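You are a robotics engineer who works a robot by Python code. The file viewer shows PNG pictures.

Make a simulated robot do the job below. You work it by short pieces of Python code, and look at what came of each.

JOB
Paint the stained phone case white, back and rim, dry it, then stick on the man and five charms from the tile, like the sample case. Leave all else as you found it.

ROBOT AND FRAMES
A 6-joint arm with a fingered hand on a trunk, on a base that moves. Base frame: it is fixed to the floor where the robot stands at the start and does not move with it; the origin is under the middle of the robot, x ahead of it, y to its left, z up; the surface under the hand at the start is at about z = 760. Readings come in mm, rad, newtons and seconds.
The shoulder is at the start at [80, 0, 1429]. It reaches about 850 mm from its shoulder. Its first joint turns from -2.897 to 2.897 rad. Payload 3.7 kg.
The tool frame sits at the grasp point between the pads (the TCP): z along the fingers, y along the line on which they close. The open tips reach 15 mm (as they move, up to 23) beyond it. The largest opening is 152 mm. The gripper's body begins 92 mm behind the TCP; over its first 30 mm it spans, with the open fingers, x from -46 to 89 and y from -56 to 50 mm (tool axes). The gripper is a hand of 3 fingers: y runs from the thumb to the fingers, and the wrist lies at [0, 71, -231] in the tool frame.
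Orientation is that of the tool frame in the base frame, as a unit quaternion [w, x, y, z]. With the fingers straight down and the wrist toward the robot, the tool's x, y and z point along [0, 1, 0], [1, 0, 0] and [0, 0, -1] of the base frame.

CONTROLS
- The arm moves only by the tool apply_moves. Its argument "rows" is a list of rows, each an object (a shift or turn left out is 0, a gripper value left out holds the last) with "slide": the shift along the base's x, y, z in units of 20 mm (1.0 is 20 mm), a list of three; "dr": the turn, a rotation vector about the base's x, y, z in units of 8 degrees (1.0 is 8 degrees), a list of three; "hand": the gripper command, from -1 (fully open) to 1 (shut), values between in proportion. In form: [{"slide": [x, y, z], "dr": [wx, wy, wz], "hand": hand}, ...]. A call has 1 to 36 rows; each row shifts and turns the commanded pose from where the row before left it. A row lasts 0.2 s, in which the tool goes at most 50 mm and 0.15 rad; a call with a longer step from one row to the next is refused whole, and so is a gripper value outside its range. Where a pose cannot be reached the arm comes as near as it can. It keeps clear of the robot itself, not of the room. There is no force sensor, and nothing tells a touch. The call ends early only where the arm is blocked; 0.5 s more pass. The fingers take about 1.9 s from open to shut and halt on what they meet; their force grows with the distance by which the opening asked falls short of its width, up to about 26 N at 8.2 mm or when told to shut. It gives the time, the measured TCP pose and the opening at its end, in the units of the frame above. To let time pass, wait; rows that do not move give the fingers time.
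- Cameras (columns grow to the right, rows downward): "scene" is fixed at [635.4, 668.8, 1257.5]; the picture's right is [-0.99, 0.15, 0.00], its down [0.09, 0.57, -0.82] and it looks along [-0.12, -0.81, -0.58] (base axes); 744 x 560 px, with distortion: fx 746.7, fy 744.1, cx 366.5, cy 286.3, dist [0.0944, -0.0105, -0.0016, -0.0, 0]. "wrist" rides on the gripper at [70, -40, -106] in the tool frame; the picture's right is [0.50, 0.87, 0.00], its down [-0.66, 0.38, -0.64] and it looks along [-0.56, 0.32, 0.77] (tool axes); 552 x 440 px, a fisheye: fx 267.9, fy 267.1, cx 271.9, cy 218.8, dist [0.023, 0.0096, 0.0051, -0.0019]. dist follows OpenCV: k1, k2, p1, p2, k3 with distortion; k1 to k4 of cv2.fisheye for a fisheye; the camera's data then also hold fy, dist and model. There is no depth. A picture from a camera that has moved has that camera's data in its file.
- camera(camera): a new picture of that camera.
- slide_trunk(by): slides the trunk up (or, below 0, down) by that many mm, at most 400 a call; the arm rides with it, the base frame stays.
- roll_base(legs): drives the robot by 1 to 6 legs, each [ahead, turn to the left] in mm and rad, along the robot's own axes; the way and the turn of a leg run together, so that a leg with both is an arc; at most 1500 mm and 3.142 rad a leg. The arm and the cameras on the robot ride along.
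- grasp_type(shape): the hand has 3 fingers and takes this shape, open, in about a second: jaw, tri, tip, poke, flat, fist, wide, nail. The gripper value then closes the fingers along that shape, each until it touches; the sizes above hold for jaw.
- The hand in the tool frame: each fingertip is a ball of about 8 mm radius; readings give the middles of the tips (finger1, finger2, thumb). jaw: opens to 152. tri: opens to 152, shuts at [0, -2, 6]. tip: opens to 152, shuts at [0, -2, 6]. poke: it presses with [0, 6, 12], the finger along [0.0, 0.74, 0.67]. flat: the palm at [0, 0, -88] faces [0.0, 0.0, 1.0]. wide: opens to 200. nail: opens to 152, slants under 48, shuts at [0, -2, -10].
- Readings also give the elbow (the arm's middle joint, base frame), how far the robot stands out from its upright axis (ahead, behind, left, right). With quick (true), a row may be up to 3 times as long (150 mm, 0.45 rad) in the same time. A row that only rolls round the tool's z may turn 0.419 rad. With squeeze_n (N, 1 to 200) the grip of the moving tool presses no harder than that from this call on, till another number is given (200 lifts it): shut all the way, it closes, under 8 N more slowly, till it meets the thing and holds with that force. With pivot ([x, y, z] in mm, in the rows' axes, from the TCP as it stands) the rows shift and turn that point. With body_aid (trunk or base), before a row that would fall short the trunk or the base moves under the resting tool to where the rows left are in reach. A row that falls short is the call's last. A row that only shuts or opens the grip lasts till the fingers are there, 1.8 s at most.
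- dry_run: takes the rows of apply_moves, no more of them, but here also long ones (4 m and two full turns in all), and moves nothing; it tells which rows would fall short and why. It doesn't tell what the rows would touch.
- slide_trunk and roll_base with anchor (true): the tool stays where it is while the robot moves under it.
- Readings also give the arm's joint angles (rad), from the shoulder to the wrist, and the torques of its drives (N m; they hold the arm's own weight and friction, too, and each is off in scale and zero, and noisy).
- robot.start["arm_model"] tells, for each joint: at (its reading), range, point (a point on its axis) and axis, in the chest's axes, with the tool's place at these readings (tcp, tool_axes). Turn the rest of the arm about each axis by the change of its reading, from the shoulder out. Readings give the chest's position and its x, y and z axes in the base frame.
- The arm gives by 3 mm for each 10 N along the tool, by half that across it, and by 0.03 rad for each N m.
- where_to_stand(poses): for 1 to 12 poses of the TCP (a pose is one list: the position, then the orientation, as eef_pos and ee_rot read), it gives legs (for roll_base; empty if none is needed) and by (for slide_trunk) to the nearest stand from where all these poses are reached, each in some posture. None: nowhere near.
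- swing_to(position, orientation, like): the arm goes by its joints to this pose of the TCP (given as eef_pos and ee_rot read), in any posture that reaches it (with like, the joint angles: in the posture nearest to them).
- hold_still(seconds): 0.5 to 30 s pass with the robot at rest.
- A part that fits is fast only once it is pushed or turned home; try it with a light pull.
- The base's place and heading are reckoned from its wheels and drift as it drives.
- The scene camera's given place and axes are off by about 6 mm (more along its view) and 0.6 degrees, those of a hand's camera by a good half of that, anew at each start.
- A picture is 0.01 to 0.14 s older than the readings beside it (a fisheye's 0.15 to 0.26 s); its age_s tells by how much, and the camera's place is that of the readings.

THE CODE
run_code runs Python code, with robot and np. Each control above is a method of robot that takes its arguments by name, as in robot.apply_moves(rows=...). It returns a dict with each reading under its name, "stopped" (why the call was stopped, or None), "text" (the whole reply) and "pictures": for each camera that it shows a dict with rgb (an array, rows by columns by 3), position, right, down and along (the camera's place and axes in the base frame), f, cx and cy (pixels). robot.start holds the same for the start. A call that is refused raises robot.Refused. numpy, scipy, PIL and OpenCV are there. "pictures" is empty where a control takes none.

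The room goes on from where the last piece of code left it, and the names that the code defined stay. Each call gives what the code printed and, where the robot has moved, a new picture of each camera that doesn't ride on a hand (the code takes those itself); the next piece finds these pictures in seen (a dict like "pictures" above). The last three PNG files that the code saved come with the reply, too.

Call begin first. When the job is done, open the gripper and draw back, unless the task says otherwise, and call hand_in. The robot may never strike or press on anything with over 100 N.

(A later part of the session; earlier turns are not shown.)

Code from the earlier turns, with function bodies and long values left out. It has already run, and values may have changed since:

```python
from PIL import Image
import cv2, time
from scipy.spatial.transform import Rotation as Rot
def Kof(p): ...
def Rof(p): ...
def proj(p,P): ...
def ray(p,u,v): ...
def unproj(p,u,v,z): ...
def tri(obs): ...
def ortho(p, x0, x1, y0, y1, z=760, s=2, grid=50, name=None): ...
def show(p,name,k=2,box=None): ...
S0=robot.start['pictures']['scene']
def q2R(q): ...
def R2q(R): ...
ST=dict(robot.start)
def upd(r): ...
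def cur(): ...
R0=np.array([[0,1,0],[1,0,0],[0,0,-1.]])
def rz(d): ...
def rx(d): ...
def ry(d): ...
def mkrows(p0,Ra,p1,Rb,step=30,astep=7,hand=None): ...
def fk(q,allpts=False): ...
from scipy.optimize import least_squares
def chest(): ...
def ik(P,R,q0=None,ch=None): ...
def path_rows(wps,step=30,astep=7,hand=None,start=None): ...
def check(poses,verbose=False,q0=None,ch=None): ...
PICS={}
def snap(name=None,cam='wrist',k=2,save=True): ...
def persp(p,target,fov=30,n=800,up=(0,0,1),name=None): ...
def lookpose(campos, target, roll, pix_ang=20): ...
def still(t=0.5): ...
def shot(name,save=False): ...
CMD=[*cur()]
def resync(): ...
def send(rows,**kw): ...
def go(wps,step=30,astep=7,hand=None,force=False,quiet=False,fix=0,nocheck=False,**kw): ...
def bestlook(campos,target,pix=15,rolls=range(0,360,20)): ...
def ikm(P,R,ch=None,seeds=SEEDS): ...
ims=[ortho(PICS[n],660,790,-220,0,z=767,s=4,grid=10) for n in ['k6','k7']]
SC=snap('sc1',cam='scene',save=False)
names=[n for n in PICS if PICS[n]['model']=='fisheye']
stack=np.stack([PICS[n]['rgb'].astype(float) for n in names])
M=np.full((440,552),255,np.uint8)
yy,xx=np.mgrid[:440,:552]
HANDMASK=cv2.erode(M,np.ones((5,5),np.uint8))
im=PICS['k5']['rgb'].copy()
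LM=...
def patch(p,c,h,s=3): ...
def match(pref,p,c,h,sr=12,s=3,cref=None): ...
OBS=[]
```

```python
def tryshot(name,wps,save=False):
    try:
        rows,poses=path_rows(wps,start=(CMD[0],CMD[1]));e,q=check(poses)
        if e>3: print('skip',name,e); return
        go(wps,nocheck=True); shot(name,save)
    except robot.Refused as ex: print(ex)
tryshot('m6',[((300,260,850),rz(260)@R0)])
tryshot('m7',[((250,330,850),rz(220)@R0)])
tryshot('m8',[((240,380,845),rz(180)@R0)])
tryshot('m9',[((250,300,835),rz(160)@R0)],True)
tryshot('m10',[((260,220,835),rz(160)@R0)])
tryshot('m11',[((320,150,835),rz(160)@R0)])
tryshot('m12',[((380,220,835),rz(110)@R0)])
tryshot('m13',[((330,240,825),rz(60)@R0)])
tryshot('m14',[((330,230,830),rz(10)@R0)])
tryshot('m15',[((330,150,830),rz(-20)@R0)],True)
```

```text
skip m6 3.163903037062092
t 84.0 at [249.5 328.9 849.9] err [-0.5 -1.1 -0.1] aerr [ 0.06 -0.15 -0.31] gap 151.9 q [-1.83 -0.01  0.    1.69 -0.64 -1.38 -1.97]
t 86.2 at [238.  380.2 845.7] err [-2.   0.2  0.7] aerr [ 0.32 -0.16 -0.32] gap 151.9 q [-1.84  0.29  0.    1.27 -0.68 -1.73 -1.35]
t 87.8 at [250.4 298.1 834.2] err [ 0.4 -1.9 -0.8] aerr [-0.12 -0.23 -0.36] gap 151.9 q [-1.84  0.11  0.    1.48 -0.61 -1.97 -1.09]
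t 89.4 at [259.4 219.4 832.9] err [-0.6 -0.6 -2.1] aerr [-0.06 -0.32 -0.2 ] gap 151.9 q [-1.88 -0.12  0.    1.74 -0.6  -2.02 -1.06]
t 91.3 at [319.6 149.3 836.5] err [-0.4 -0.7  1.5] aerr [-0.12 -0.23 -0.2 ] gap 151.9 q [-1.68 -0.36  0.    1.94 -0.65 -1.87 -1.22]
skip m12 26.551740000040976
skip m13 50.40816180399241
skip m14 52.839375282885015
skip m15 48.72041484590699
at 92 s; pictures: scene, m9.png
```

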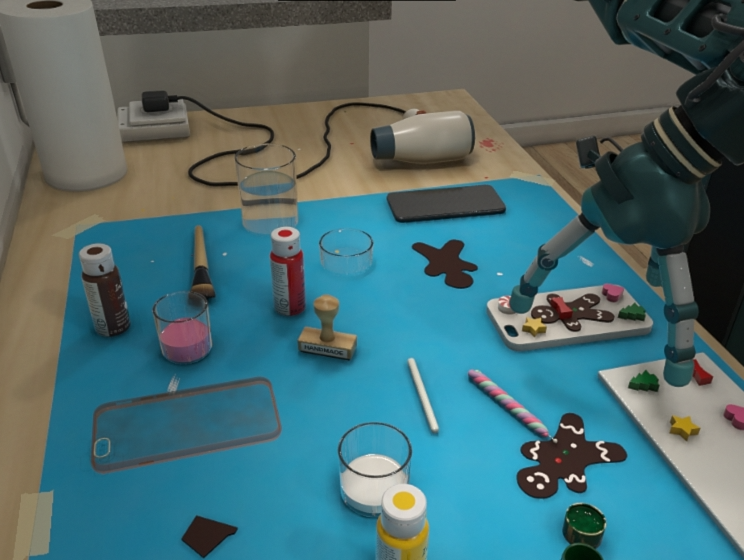

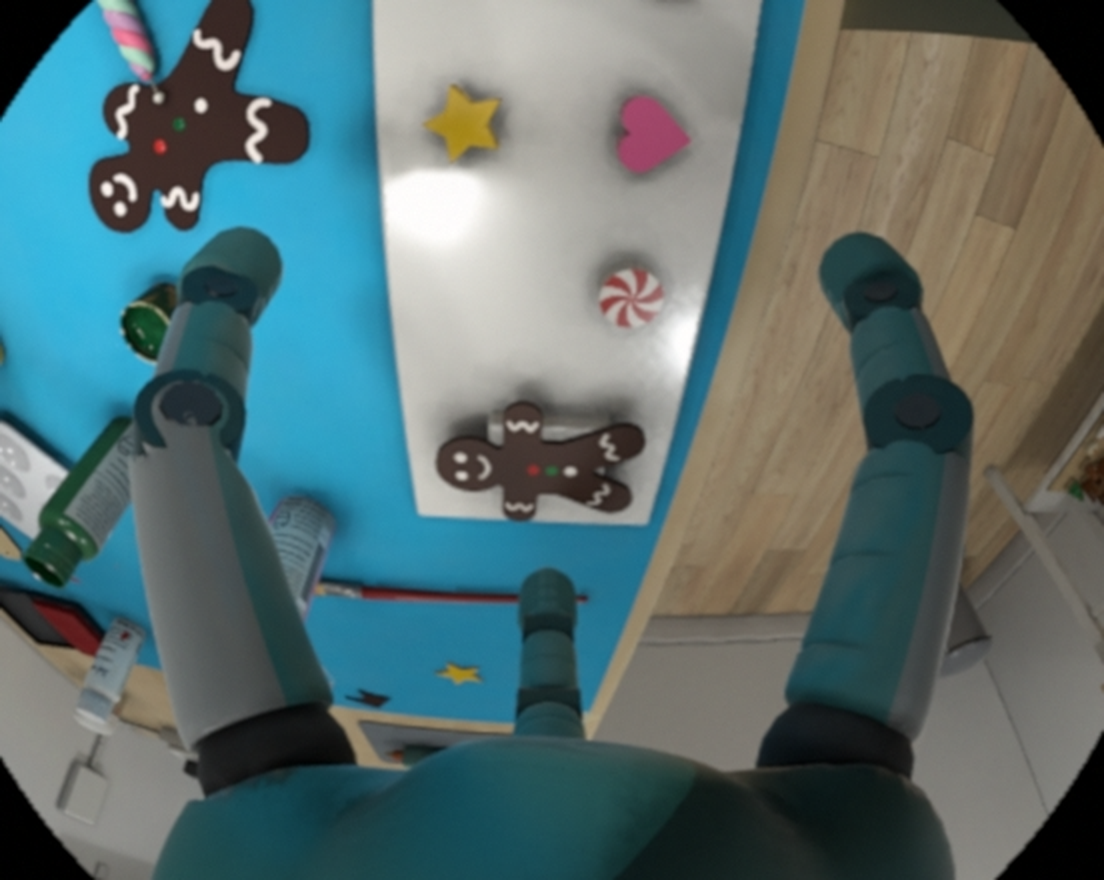

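```python
tryshot('m12',[((400,200,860),rx(25)@rz(130)@R0)])
tryshot('m13',[((400,260,860),rx(25)@rz(80)@R0)])
tryshot('m14',[((380,250,860),rx(25)@rz(30)@R0)])
tryshot('m15',[((400,230,860),rx(10)@rz(-20)@R0)])
tryshot('m16',[((420,150,860),ry(-20)@rz(-40)@R0)])
tryshot('m17',[((420,120,860),ry(-25)@rz(20)@R0)])
tryshot('m18',[((450,100,860),ry(-25)@rz(100)@R0)])
tryshot('m19',[((480,150,880),ry(-10)@rz(160)@R0)],True)
```

```text
t 93.4 at [400.5 199.5 860.7] err [ 0.5 -0.5  0.7] aerr [ 0.25 -0.1  -0.26] gap 151.9 q [-1.06 -0.37  0.    2.05 -0.43 -1.57 -1.13]
t 96.0 at [399.4 260.8 858.7] err [-0.6  0.8 -1.3] aerr [ 0.25 -0.32 -0.18] gap 151.9 q [-1.02 -0.1   0.    1.84 -0.04 -2.01 -0.42]
skip m14 10.654861155320674
skip m15 16.976858788537097
t 96.8 at [399.4 260.7 858.7] err [-20.6 110.7  -1.3] aerr [ -5.61 -14.13 117.11] gap 151.9 q [-1.02 -0.1   0.    1.84 -0.04 -2.01 -0.42]
t 97.9 at [398.1 259.1 855.1] err [-21.9 139.1  -4.9] aerr [ 8.14  9.52 65.35] gap 151.9 q [-1.02 -0.09  0.    1.83 -0.07 -2.01 -0.47]
skip m18 19.814230174324532
skip m19 19.941586638813305
at 98 s; pictures: scene
```

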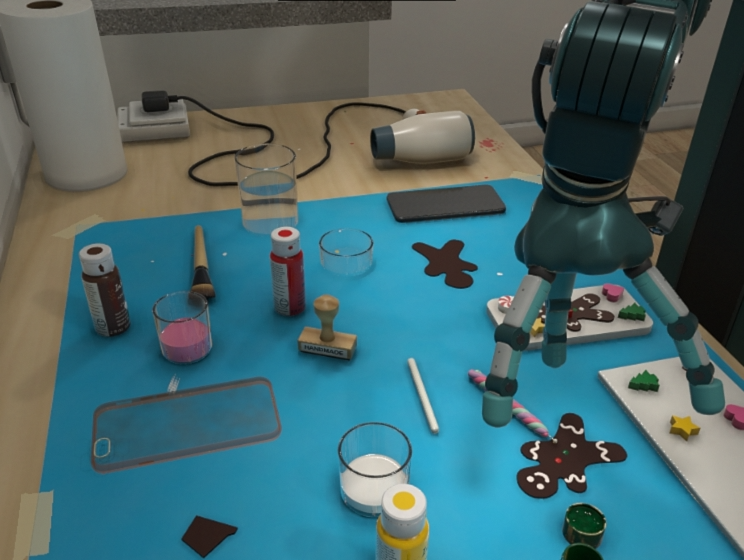

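```python
print(ST['text']); resync()
class Short(Exception): pass
def send(rows,tol=9,**kw):
    for i in range(0,len(rows),36):
        ch=rows[i:i+36]
        r=upd(robot.apply_moves(rows=ch,**kw))
        for w in ch:
            CMD[0]=CMD[0]+np.array(w.get('slide',[0,0,0]))*20
            CMD[1]=Rot.from_rotvec(np.array(w.get('dr',[0,0,0]),float)*8,degrees=True).as_matrix()@CMD[1]
        p,R=cur()
        if r['stopped'] or np.linalg.norm(p-CMD[0])>tol or np.degrees(Rot.from_matrix(R@CMD[1].T).magnitude())>4 or 'short' in r['text']:
            print(r['text']); print('wanted',CMD[0]); resync(); raise Short()
    return r
rows,poses=path_rows([((450,200,870),rz(130)@R0)])
d=robot.dry_run(rows=rows);print(d)
rows,poses=path_rows([((420,150,860),ry(-20)@rz(-40)@R0)])
d=robot.dry_run(rows=rows);print(d)
```

```text
t: 98.4
eef_pos: [398.1, 259.1, 855.3]
ee_rot: [-0.019, 0.059, 0.976, 0.209]
finger_gap: 151.9
shape: jaw
fingertips: [[73.4, 41.8, 6.4], [-73.4, 42.0, 5.6], [0.2, -83.6, 5.9]]
joint angles: [-1.021, -0.091, 0.0, 1.826, -0.072, -2.014, -0.473]
joint torques: [0.58, 4.16, 0.34, 4.71, 0.01, -0.12, 0.07]
elbow: [269.8, 5.8, 1085.6]
trunk travel left (down, up): [-790.0, 50.0]
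robot x, y, heading: [191.8, -0.1, -0.004]
stands out: [298.0, 268.0, 322.0, 304.0]
chest position: [190.1, -1.2, 1429.9]
chest axes: [[1.0, -0.0016, 0.0], [0.0016, 1.0, -0.0001], [0.0, 0.0001, 1.0]]
{'stopped': None, 'text': 'would fall short: row 1, 2, 4 (row 1: joint 5 at its end (1 is at the shoulder); short by 6.0 mm and 0.052 rad; another posture of the arm reaches the last pose; with body_aid the robot looks for a place from which the rows are in reach)\nfingertips at the last pose, as now bent (base frame): [[369.0, 184.0, 864.0], [480.0, 278.0, 864.0], [506.0, 135.0, 864.0]]', 'would fall short': 'row 1, 2, 4 (row 1: joint 5 at its end (1 is at the shoulder); short by 6.0 mm and 0.052 rad; another posture of the arm reaches the last pose; with body_aid the robot looks for a place from which the rows are in reach)', 'fingertips at the last pose, as now bent (base frame)': [[369.0, 184.0, 864.0], [480.0, 278.0, 864.0], [506.0, 135.0, 864.0]], 'pictures': {}}
{'stopped': None, 'text': 'every row is in reach\nfingertips at the last pose, as now bent (base frame): [[498.0, 177.0, 883.0], [409.0, 66.0, 851.0], [363.0, 203.0, 833.0]]', 'every row is in reach': '', 'fingertips at the last pose, as now bent (base frame)': [[498.0, 177.0, 883.0], [409.0, 66.0, 851.0], [363.0, 203.0, 833.0]], 'pictures': {}}
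at 98 s; pictures: scene
```

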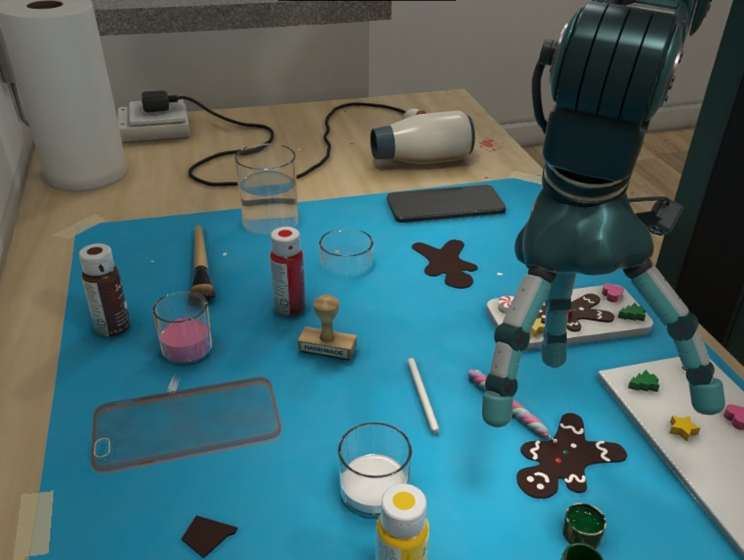

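```python
def go(wps,step=30,astep=7,hand=None,force=False,quiet=False,fix=0,nocheck=False,tol=9,**kw):
    rows,poses=path_rows(wps,step,astep,hand,start=(CMD[0],CMD[1]))
    if not nocheck:
        if len(rows)>36:
            e,q=check(poses)
            if e>1 and not force: raise Exception('unreachable %.1f'%e)
        d=robot.dry_run(rows=rows[:36])
        if 'would fall short' in d and not force: raise Exception(d['would fall short'])
    r=send(rows,tol=tol,**kw)
    Pt,Rt=poses[-1]
    for k in range(fix):
        p,R=cur();d=Pt-p;rv=Rot.from_matrix(Rt@R.T).as_rotvec(degrees=True)
        if np.linalg.norm(d)<0.5 and np.linalg.norm(rv)<0.35: break
        c0,c1=CMD[0].copy(),CMD[1].copy()
        r=send([{'slide':(d/20).tolist(),'dr':(rv/8).tolist()}],tol=tol+5)
        CMD[0],CMD[1]=c0,c1
    p,R=cur()
    if not quiet: print('t',ST['t'],'at',p,'err',p-Pt,'aerr',Rot.from_matrix(R@Rt.T).as_rotvec(degrees=True),'gap',ST['finger_gap'],'q',np.array(ST['joint angles']))
    return r
def tryshot(name,wps,save=False):
    try: go(wps)
    except Short: raise
    except Exception as ex: print('skip',name,str(ex)[:150]); return
    shot(name,save)
PICS.pop('m16');PICS.pop('m17')
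tryshot('m16',[((420,150,870),ry(-20)@rz(-40)@R0)])
tryshot('m17',[((420,120,870),ry(-25)@rz(20)@R0)])
tryshot('m18',[((450,100,870),ry(-25)@rz(100)@R0)])
tryshot('m19',[((480,150,890),ry(-10)@rz(160)@R0)],True)
```

```text
t 102.4 at [419.6 147.  871.6] err [-0.4 -3.   1.6] aerr [-0.19  0.23  0.03] gap 151.9 q [-0.7  -0.41  0.    2.12  0.46 -1.59  1.37]
skip m17 row 9 (row 9: joint 5 at its end (1 is at the shoulder); short by 4.0 mm and 0.122 rad; the last pose is in reach with the trunk moved by 50.0 mm; wit
skip m18 row 7, 8, 9, 10, 11, 12, 13, 14, 15, 16, 17, 18, 19, 20, 21 (row 7: joint 5 at its end (1 is at the shoulder); short by 3.0 mm and 0.087 rad; the last
skip m19 row 2, 3, 4, 5, 6, 7, 8, 9, 10, 11, 12, 13, 14, 15, 16, 17, 18, 19, 20, 21, 22, 23 (row 2: the arm would meet the robot's body; short by 3.0 mm and 0.
at 103 s; pictures: scene
```

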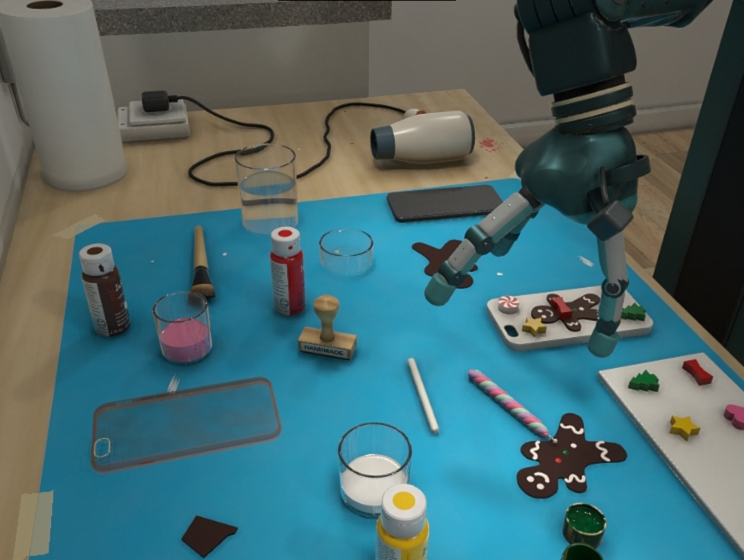

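```python
tryshot('m17',[((430,160,860),rz(-85)@R0)])
tryshot('m18',[((400,200,850),rz(-100)@R0)])
tryshot('m19',[((440,40,860),rz(-140)@R0)])
LM.update({'dface':(425,277,762,17,'m3'),'dbut':(377,247,762,12,'m5'),'dleg':(340,248,762,14,'m5'),'tmint':(218,290,775,9,'m9'),'tface':(265,372,780,12,'m8'),'tlegs':(215,367,780,16,'m8'),
 'speck3':(366,-20,760,9,'c0'),'uhead':(415,-14,762,20,'c0'),'sface':(347,68,774,12,'c0'),'sbut':(308,66,774,13,'c0'),'smint':(381,51,779,9,'c0'),'smear2':(258,-33,760,14,'c0'),'ulegs':(418,-72,762,30,'m19'),
 'tstar':(278,243,775,15,'m9'),'theart':(225,238,775,15,'m9')})
for k in ['ystar','scrap2','switch','red','tape']: LM.pop(k,None)
VIEWS=[n for n in PICS if n[0] in 'ckm']+['sc1']
OBS=[]
for ln,(x,y,z,h,ref) in LM.items():
    c=np.array([x,y,z],float);line=[]
    for vn in VIEWS:
        p=PICS[vn];d=c-p['position'];dist=np.linalg.norm(d)
        if p['model']=='fisheye' and (dist>420 or -d[2]/dist<0.6): continue
        m=match(PICS[ref],p,c,h,sr=14)
        if m is None or m[1]<0.82: continue
        OBS.append((ln,vn,proj(p,m[0])));line.append('%s(%.1f,%.1f)'%(vn,*(m[0]-c)[:2]))
    print(ln,' '.join(line))
```

```text
t 105.0 at [430.8 157.4 860.3] err [ 0.8 -2.6  0.3] aerr [-0.24  0.33 -0.07] gap 151.9 q [-0.49 -0.32  0.    2.01  0.64 -1.41  1.96]
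t 106.5 at [402.1 198.7 850.1] err [ 2.1 -1.3  0.1] aerr [-0.21  0.25 -0.21] gap 151.9 q [-0.83 -0.36  0.    2.    0.41 -1.07  2.48]
skip m19 row 2, 3, 4, 5, 6 (row 2: the arm would meet the robot's body; short by 23.0 mm and 0.105 rad; no clear posture reaches the last pose from here; it do
speck1 k5(-0.6,0.4) k6(0.0,0.0) k7(2.4,-1.0) sc1(5.7,-5.3)
speck2 k5(-0.3,0.3) k6(-0.0,0.0) k7(2.3,-0.9) sc1(7.1,-6.5)
speck3 c0(0.0,-0.0) c2(2.0,1.1) c3(6.0,0.2) m16(2.9,-2.9) m17(-0.4,-3.0) sc1(6.3,0.6)
smear k1(-0.0,-0.0) sc1(8.0,-7.4)
scrap k1(1.7,-1.1) k2(0.0,-0.0) k3(-0.3,-0.3) k4(1.2,0.9) m1(1.0,-2.4)
dface m1(2.6,0.0) m2(0.1,0.8) m3(0.0,0.0) m9(-1.7,-0.2) m12(1.2,0.9) m13(5.2,1.1) m17(1.7,-5.0) m18(0.3,-3.5) sc1(8.3,1.1)
dbut c1(4.2,3.6) c2(5.1,3.5) k3(1.3,7.1) m1(3.0,5.1) m2(0.8,5.8) m3(0.8,5.0) m4(0.2,2.2) m5(-0.0,0.0) m9(-0.3,4.9) m11(1.4,3.6) m12(2.2,6.0) m13(6.2,5.9) m16(5.5,-1.3) m18(1.1,1.6) sc1(8.7,6.6)
dleg c1(4.0,3.2) c2(4.7,2.8) k3(1.1,7.1) m2(0.6,5.8) m3(0.8,5.0) m4(0.2,2.1) m5(-0.0,0.0) m9(-0.5,4.6) m10(0.2,2.7) m11(1.2,3.3) m12(2.0,5.8) m13(5.9,5.7) m16(5.5,-1.4) m18(1.2,1.7) sc1(8.5,6.7)
Traceback (most recent call last):
  File "code32", line 16, in <module>
    m=match(PICS[ref],p,c,h,sr=14)
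            ~~~~^^^^^
KeyError: 'm19'
at 107 s; pictures: scene
```

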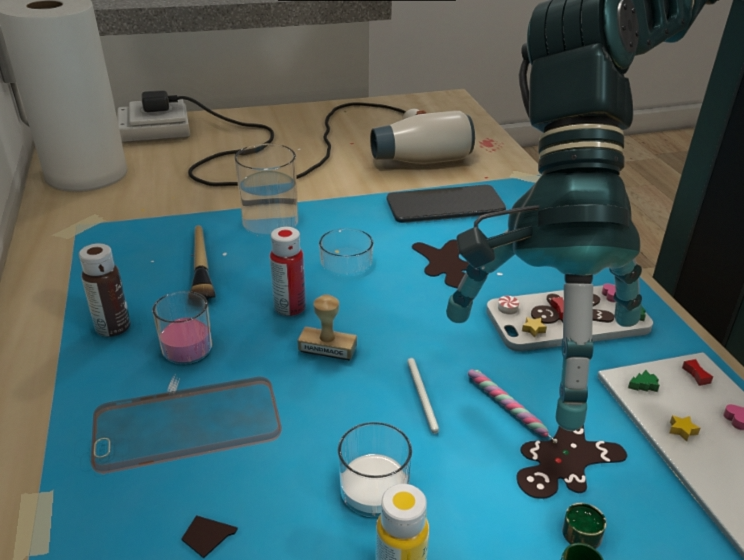

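```python
LM.pop('ulegs')
OBS=[]
for ln,(x,y,z,h,ref) in LM.items():
    c=np.array([x,y,z],float);line=[]
    for vn in VIEWS:
        p=PICS[vn];d=c-p['position'];dist=np.linalg.norm(d)
        if p['model']=='fisheye' and (dist>420 or -d[2]/dist<0.6): continue
        m=match(PICS[ref],p,c,h,sr=14)
        if m is None or m[1]<0.82: continue
        OBS.append((ln,vn,proj(p,m[0])))
LN=[l for l in LM if sum(o[0]==l for o in OBS)>=3]
OBS=[o for o in OBS if o[0] in LN]
WV=[v for v in VIEWS if v!='sc1']
def adj(p,dt,dr,T=None,vp=None):
    q=dict(p);R=Rof(p);pos=p['position']+R@dt;R=R@Rot.from_rotvec(dr).as_matrix()
    if vp is not None: pos=pos+vp[:3];R=Rot.from_rotvec(vp[3:]).as_matrix()@R
    if T is not None:
        Rt=rz(T[2]);pos=Rt@pos+[T[0],T[1],0];R=Rt@R
    q['position']=pos;q['right'],q['down'],q['along']=R.T;return q
def unpack(x):
    return x[:3],x[3:6]/300,x[6:9],x[9:12],x[12:15]/300,x[15],x[16:16+3*len(LN)].reshape(-1,3),x[16+3*len(LN):].reshape(-1,6)
def cams(x):
    dt,dr,T,st,sr,zt,X,V=unpack(x)
    C={v:adj(PICS[v],dt,dr,T*[1,1,.1] if v[0]=='c' else None,V[i]*[1,1,1,1/300,1/300,1/300]) for i,v in enumerate(WV)}
    C['sc1']=adj(PICS['sc1'],st,sr);return C
FLAT=['speck1','speck2','speck3','smear','smear2','green']
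def res(x):
    dt,dr,T,st,sr,zt,X,V=unpack(x);C=cams(x);out=[]
    for l,v,uv in OBS: out+=list((proj(C[v],X[LN.index(l)])-uv)/0.4)
    out+=list(dt/4)+list(x[3:6]/2.5)+list(T/5)+list(st/8)+list(x[12:15]/4)
    out+=[(X[LN.index(l),2]-zt)/0.2 for l in FLAT if l in LN]
    out+=list((V/[.4,.4,.4,.4,.4,.4]).ravel())
    return np.array(out)
x0=np.r_[np.zeros(15),760,np.array([LM[l][:3] for l in LN],float).ravel(),np.zeros(6*len(WV))]
t=time.time();sol=least_squares(res,x0,loss='soft_l1',f_scale=2,max_nfev=25);print(time.time()-t)
dt,dr,T,st,sr,zt,X,V=unpack(sol.x)
print('wrist',dt,np.degrees(dr),'drive',T,'scene',st,np.degrees(sr),'table',zt)
for l,xx in zip(LN,X): print(l,xx,sum(o[0]==l for o in OBS))
rr=res(sol.x)[:2*len(OBS)]*0.4;print('rms px',np.sqrt((rr**2).mean()),np.abs(rr).max());print(V.std(0))
J=sol.jac;cov=np.linalg.inv(J.T@J);print(np.sqrt(np.diag(cov))[:16])
```

```text
16.425284385681152
wrist [-1.54 -1.91 -3.2 ] [-0.1   0.07 -0.32] drive [-1.99 -0.62  0.35] scene [3.3  1.98 6.08] [ 0.17  0.07 -0.58] table 759.2234461448369
speck1 [ 685.57 -121.4   759.23] 4
speck2 [ 768.34 -115.95  759.24] 4
speck3 [367.6  -23.34 759.2 ] 6
scrap [699.38 289.38 760.56] 5
dface [427.53 275.15 761.82] 9
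dbut [380.27 249.62 761.85] 15
dleg [342.89 250.37 761.53] 15
uhead [417.47 -17.13 760.5 ] 4
sface [347.69  65.6  772.96] 9
sbut [308.37  63.23 773.5 ] 7
smint [381.89  48.28 779.17] 4
tmint [220.12 286.95 777.01] 6
tface [268.   369.8  783.09] 6
tlegs [218.1  364.79 782.4 ] 4
hole [792.02 187.05 769.6 ] 3
green [734.8  392.   759.22] 3
rms px 0.14600179248772963 0.4578186905084749
[0.28 0.35 0.17 0.22 0.2  0.17]
[0.41 0.81 0.82 0.49 0.44 0.36 0.45 0.72 1.02 1.97 2.1  1.05 0.76 0.71 0.51 1.22]
at 107 s; pictures: none, as the robot has not moved
```

```python
W_DT,W_DR,S_DT,S_DR=dt.copy(),dr.copy(),st.copy(),sr.copy()
C=cams(sol.x)
ZT=759.5
def snap(name=None,cam='wrist',k=2,save=True):
    p=dict(robot.camera(camera=cam)['pictures'][cam]);p['tcp']=cur()
    p=adj(p,W_DT,W_DR) if cam=='wrist' else adj(p,S_DT,S_DR)
    if name:
        C[name]=p
        if save: show(p,name+'.png',k)
    return p
for n in ['d1','d2']: C[n]=adj(PICS[n],W_DT,W_DR,T*[1,1,.1])
def stackv(ims,name,ax=0): Image.fromarray(np.concatenate(ims,ax)).save(name)
stackv([ortho(C[n],630,820,95,225,z=770,s=5,grid=10) for n in ['k1','k2']],'o.png',1)
stackv([ortho(C[n],690,740,-200,0,z=767,s=6,grid=10) for n in ['k6','k7','sc1']],'o2.png',0)
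stackv([ortho(C[n],520,620,220,320,z=z,s=4,grid=10) for n,z in [('k3',810),('k3',772),('sc1',810),('sc1',772)]],'o3.png',1)
```

```text
at 107 s; pictures: o.png, o2.png, o3.png
```

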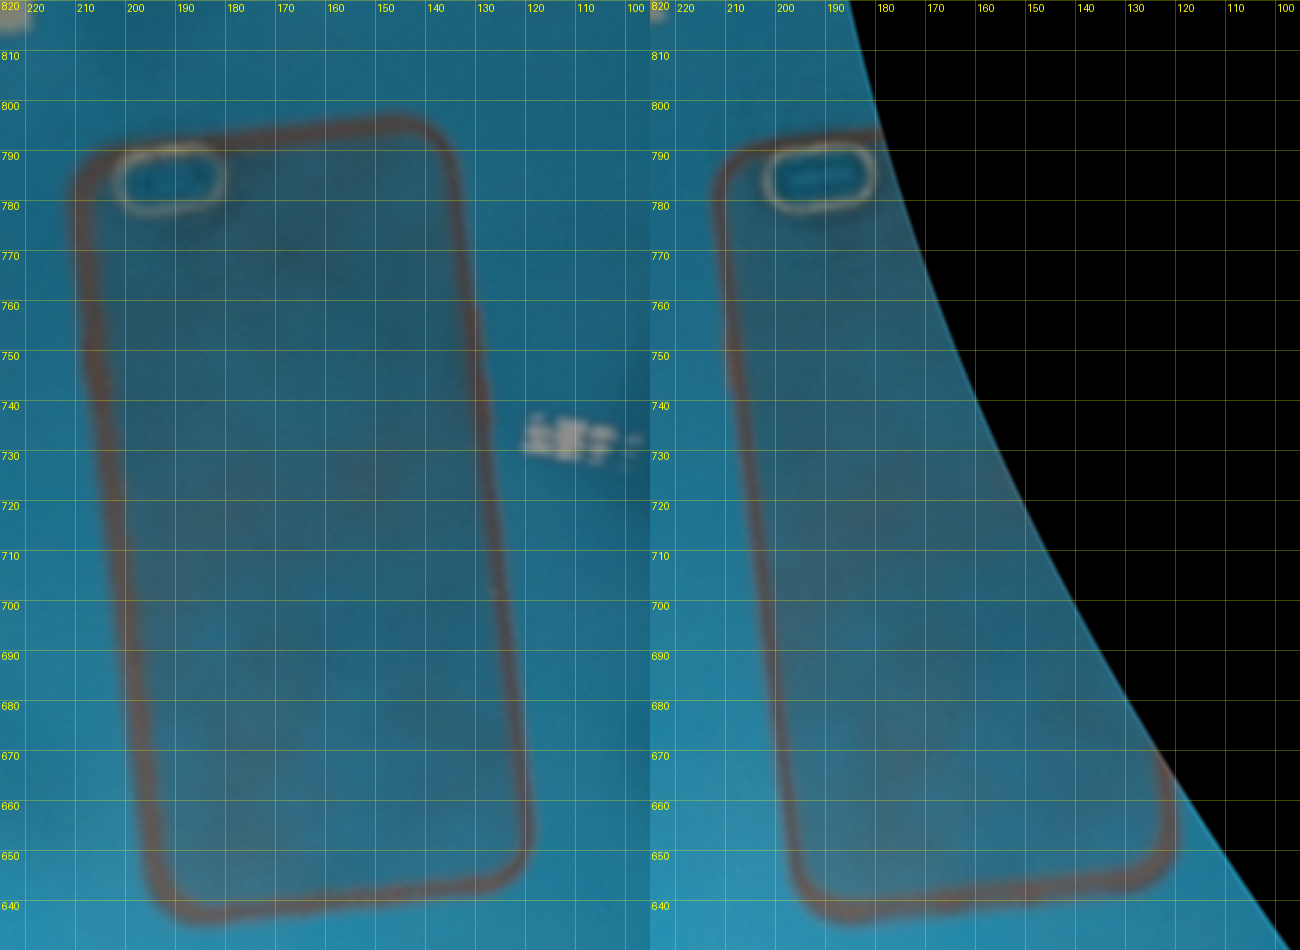

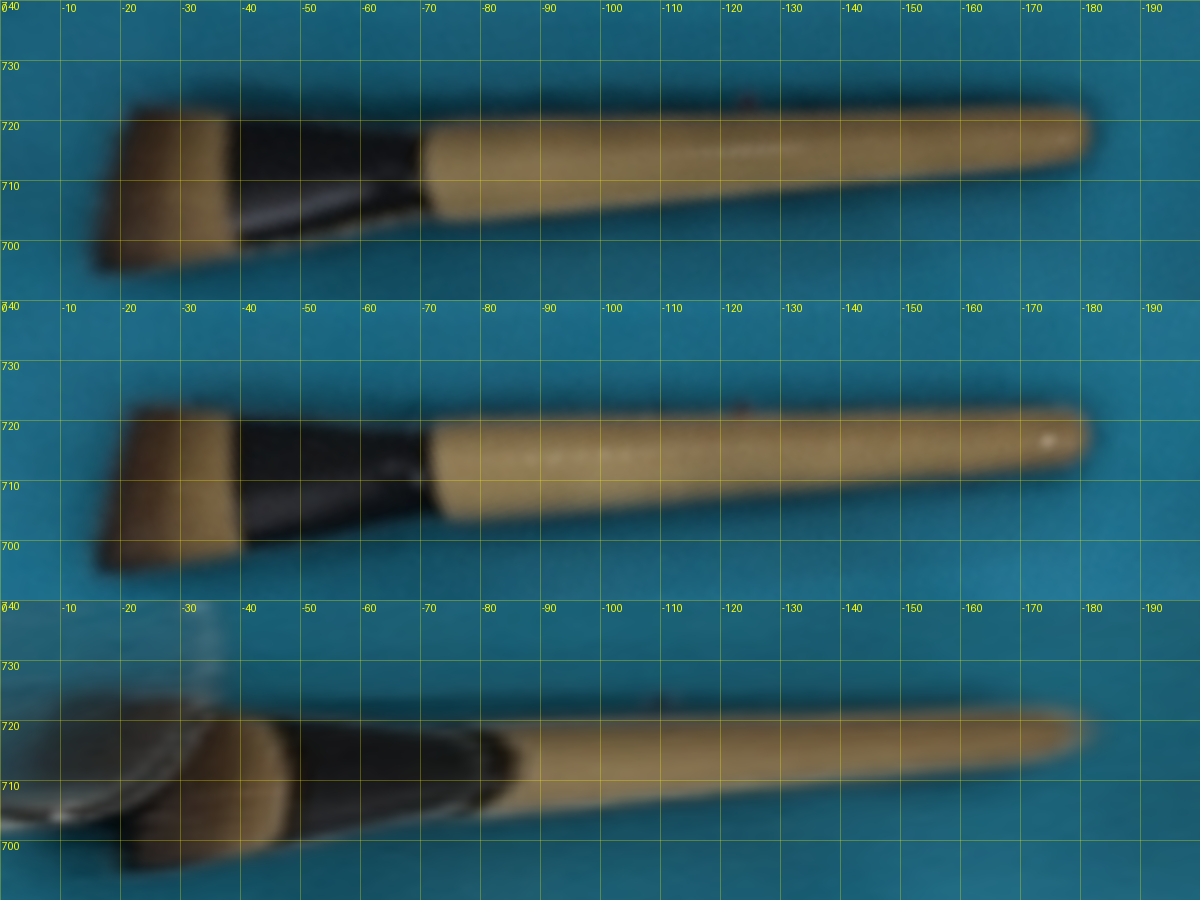

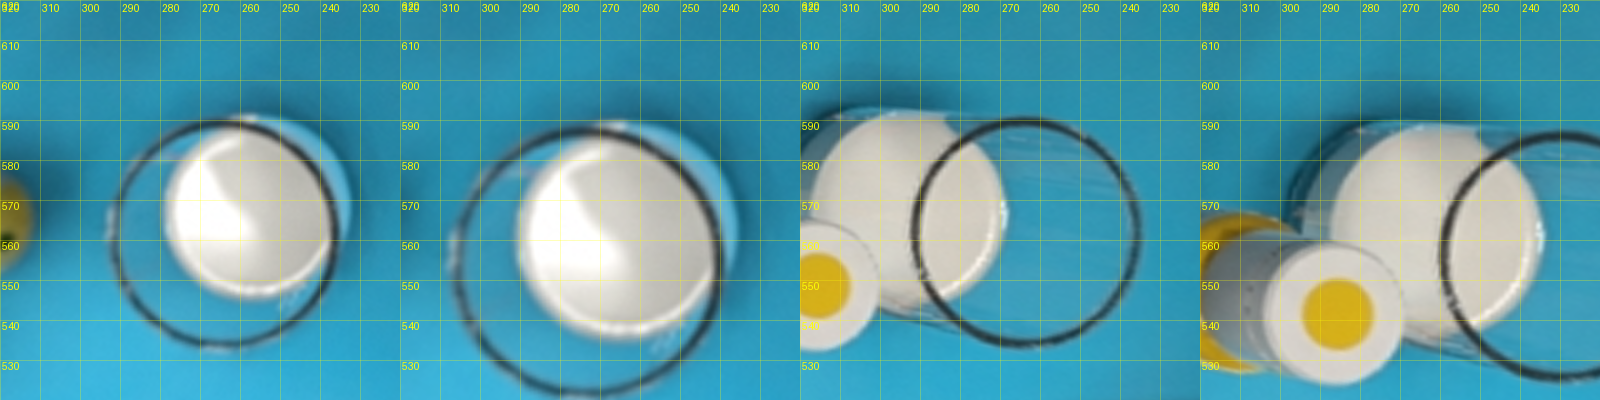

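```python
go([((520,150,900),rz(-100)@R0)])
def grip(v,n=1,**kw):
    return send([{'hand':float(v)}]*n,**kw)
ims=[]
for sh in ['jaw','tip','nail']:
    upd(robot.grasp_type(shape=sh)); print(sh,ST['fingertips'],ST['finger_gap'])
    for v in [0,0.4,0.6,0.7,0.8,0.9,1.0]:
        grip(v); print('  ',v,ST['t'],ST['finger_gap'],ST['fingertips'])
        if v==0.8:
            still(); ims.append(np.hstack([snap()['rgb'],snap(cam='scene')['rgb'][:440,200:700]]))
    grip(-1)
stackv(ims,'o.png')
```

```text
t 108.5 at [522.7 146.8 899.9] err [ 2.7 -3.2 -0.1] aerr [ 0.02  0.23 -0.1 ] gap 151.9 q [-0.32 -0.12  0.    2.    0.6  -1.51  2.14]
jaw [[73.4, 41.8, 6.4], [-73.4, 42.0, 5.6], [0.2, -83.6, 5.9]] 151.9
   0 111.5 73.6 [[38.7, 22.2, 6.1], [-39.0, 21.1, 5.2], [0.4, -45.9, 6.1]]
   0.4 112.8 43.2 [[26.0, 15.4, 6.1], [-26.0, 14.8, 6.6], [-0.6, -31.3, 6.2]]
   0.6 113.7 31.8 [[18.6, 10.6, 4.5], [-17.4, 9.8, 4.6], [0.2, -22.3, 5.2]]
   0.7 114.6 22.3 [[12.2, 6.6, 3.3], [-10.8, 5.7, 3.4], [-0.3, -14.8, 3.4]]
   0.8 115.6 15.8 [[7.6, 4.7, 2.9], [-8.1, 4.9, 3.0], [0.0, -10.7, 4.5]]
   0.9 117.3 8.3 [[8.3, 5.1, 5.0], [-8.2, 5.5, 4.7], [-0.8, -10.6, 5.1]]
   1.0 118.2 0.0 [[5.5, 3.1, 5.9], [-5.4, 2.9, 4.8], [1.0, -5.6, 4.8]]
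tip [[73.0, 42.7, 6.1], [-73.4, 41.9, 5.9], [0.0, -84.3, 6.6]] 150.3
   0 122.3 75.6 [[39.7, 21.7, 6.2], [-38.4, 21.3, 6.2], [-0.4, -48.5, 7.5]]
   0.4 123.6 44.2 [[26.7, 14.6, 5.4], [-25.9, 14.8, 6.2], [0.0, -30.9, 5.8]]
   0.6 124.6 29.5 [[19.6, 11.2, 5.7], [-20.7, 12.1, 6.3], [0.2, -23.3, 6.1]]
   0.7 125.6 21.6 [[16.1, 9.4, 6.0], [-15.5, 8.3, 5.8], [-0.1, -19.2, 6.8]]
   0.8 126.6 15.2 [[8.1, 4.9, 4.0], [-8.5, 5.4, 3.6], [-0.4, -12.0, 3.8]]
   0.9 128.4 6.6 [[10.2, 5.2, 5.9], [-9.6, 4.9, 5.6], [-0.3, -12.4, 5.5]]
   1.0 129.3 0.0 [[6.5, 3.1, 5.9], [-6.1, 3.7, 5.7], [-0.4, -6.4, 7.2]]
nail [[72.3, 42.4, 6.6], [-73.7, 41.6, 5.9], [0.5, -84.2, 6.8]] 150.9
   0 133.7 75.3 [[39.4, 24.1, 6.2], [-39.2, 22.2, 6.1], [0.0, -45.9, 5.9]]
   0.4 135.1 46.8 [[25.8, 15.5, -11.7], [-26.6, 15.5, -10.1], [0.2, -30.8, -9.4]]
   0.6 136.3 29.9 [[17.8, 9.8, -10.9], [-18.1, 9.2, -11.6], [-0.1, -23.3, -10.6]]
   0.7 137.2 23.2 [[16.3, 9.1, -10.6], [-16.2, 9.2, -11.1], [0.0, -20.4, -10.0]]
   0.8 138.1 16.0 [[13.3, 6.6, -11.4], [-12.7, 6.7, -11.0], [-0.4, -15.5, -11.6]]
   0.9 139.7 6.9 [[9.3, 6.5, -9.8], [-9.5, 5.7, -10.5], [1.0, -12.0, -9.5]]
   1.0 140.6 0.0 [[5.9, 3.1, -10.0], [-5.7, 2.9, -10.0], [-0.5, -6.4, -10.1]]
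at 142 s; pictures: scene, o.png
```

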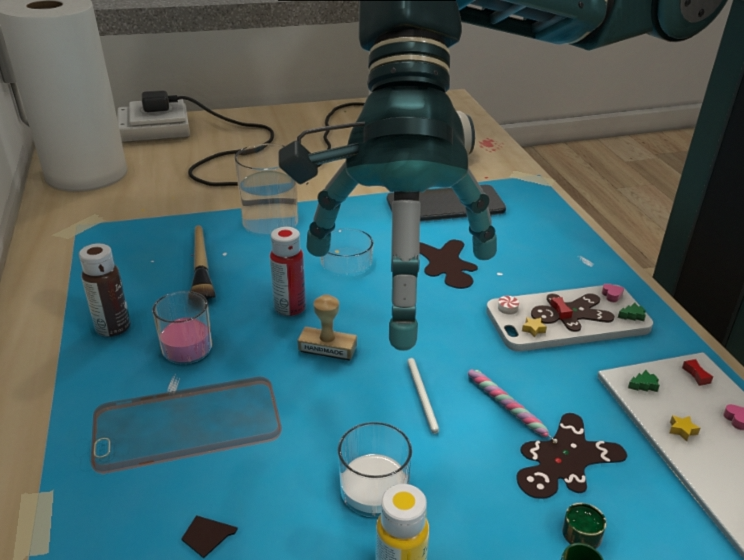

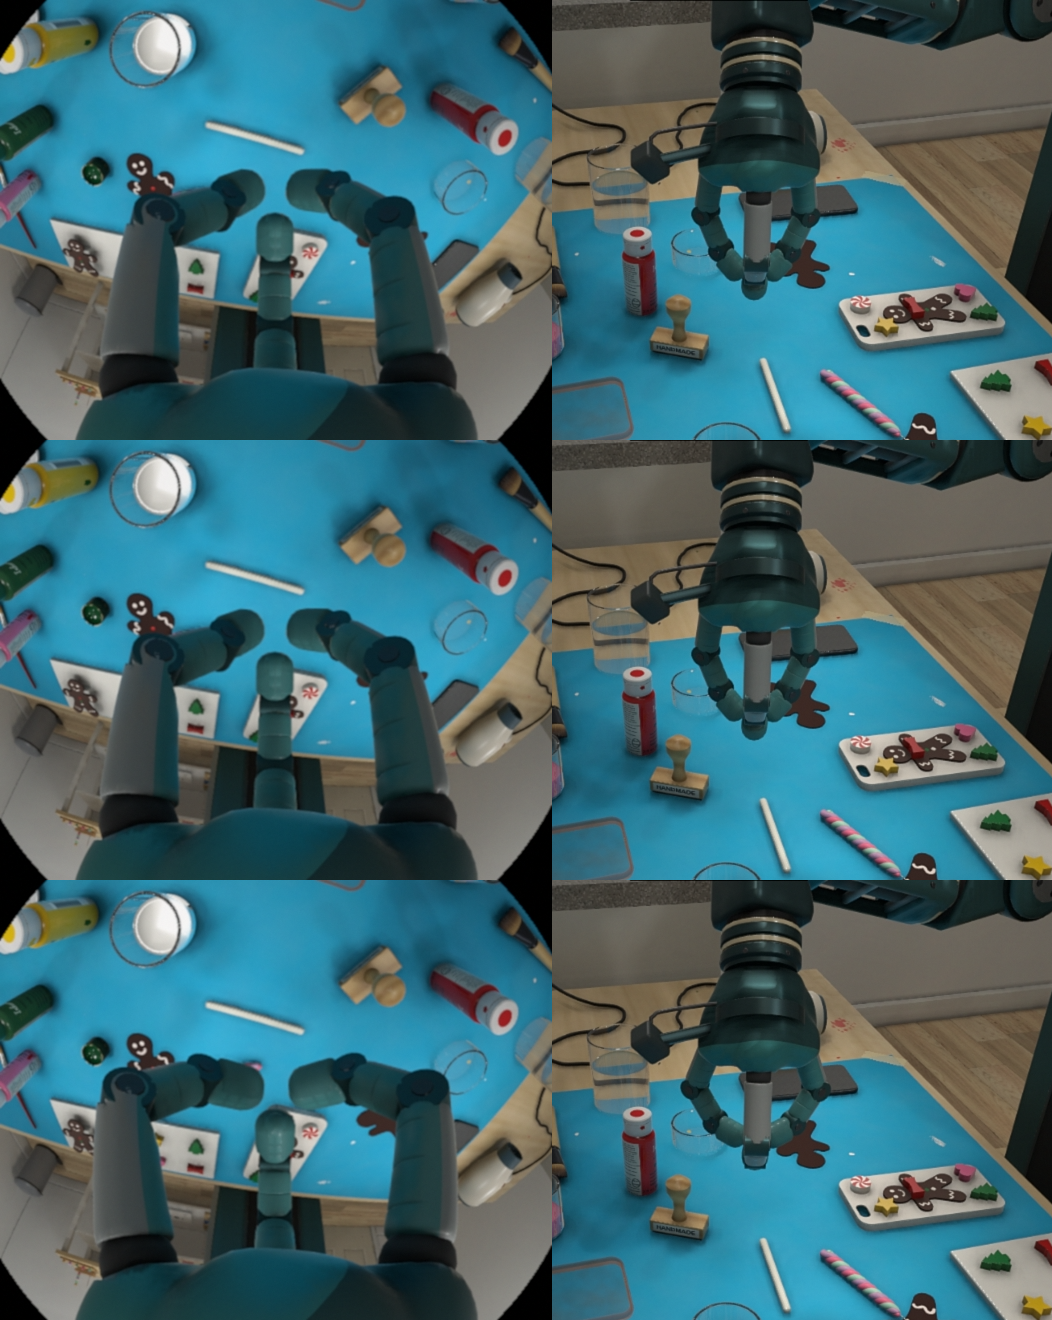

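```python
sc=C['sc1']
print('brown',tri([(sc,95,251),(C['k5'],369/2,473/2)]))
print('red',tri([(sc,285.3,233.3),(C['k5'],838/2,358/2)]))
print('yellow',tri([(sc,403.7,500.7),(C['k3'],652/2,443/2)]))
print('stamp',tri([(sc,326,303),(C['k1'],931/2,47/2)]))
print('pinkglass',tri([(sc,181,305.5),(C['k5'],580/2,454/2)]))
print('dish',tri([(sc,346,241.5),(C['k5'],915/2,90/2)]))
a1=adj(PICS['a1'],W_DT,W_DR);a3=adj(PICS['a3'],W_DT,W_DR);a2=adj(PICS['a2'],W_DT,W_DR)
print('water',tri([(sc,265.7,155.5),(a1,166/2,210/2)]))
print('pinkb',tri([(a3,596/2,378/2),(a2,639/2,600/2)]))
print('greenb',tri([(a3,411/2,241/2),(a2,500/2,565/2)]))
print('towel base',unproj(sc,82,172,760),unproj(sc,125,170,760),unproj(sc,80,189,760))
print('table far edge',unproj(sc,33,150,760),unproj(sc,2,285,760),unproj(C['k1'],125/2,100/2,760),unproj(C['k1'],280/2,500/2,760))
print('plug',tri([(sc,155,101),(C['d1'],423/2,697/2)]))
show(C['d2'],'d2.png'); show(C['k7'],'k7.png')
```

```text
brown (array([799.32,  10.56, 854.82]), [array([-0.7, -0.3]), array([ 0.8, -0.3])])
red (array([614.1 ,   1.17, 855.01]), [array([-0.2,  0.1]), array([0.4, 0. ])])
yellow (array([556.66, 352.12, 855.84]), [array([ 0.5, -0.2]), array([-0.5,  0. ])])
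stamp (array([581.2 ,  78.85, 818.91]), [array([-0.4,  0.4]), array([ 0.8, -0. ])])
pinkglass (array([720.71,  57.79, 814.89]), [array([-0.4, -0. ]), array([ 0.4, -0.1])])
dish (array([541.67, -80.48, 789.32]), [array([-0.3,  0.2]), array([ 0.5, -0. ])])
water (array([ 626.38, -183.38,  856.6 ]), [array([0.1, 0. ]), array([-0.1,  0.1])])
pinkb (array([359.03, 441.4 , 859.78]), [array([-0.5, -0.3]), array([0.4, 0.1])])
greenb (array([456.63, 407.14, 853.26]), [array([ 0. , -0.1]), array([0., 0.])])
towel base [ 885.69 -363.82  760.  ] [ 827.14 -364.11  760.  ] [ 880.49 -310.91  760.  ]
table far edge [ 966.6  -445.79  760.  ] [928.01 -84.19 760.  ] [925.77  95.43 760.  ] [908.65 372.73 760.  ]
plug (array([ 789.54, -512.7 ,  805.64]), [array([-0.2, -0.7]), array([ 0.2, -0.5])])
at 142 s; pictures: d2.png, k7.png
```

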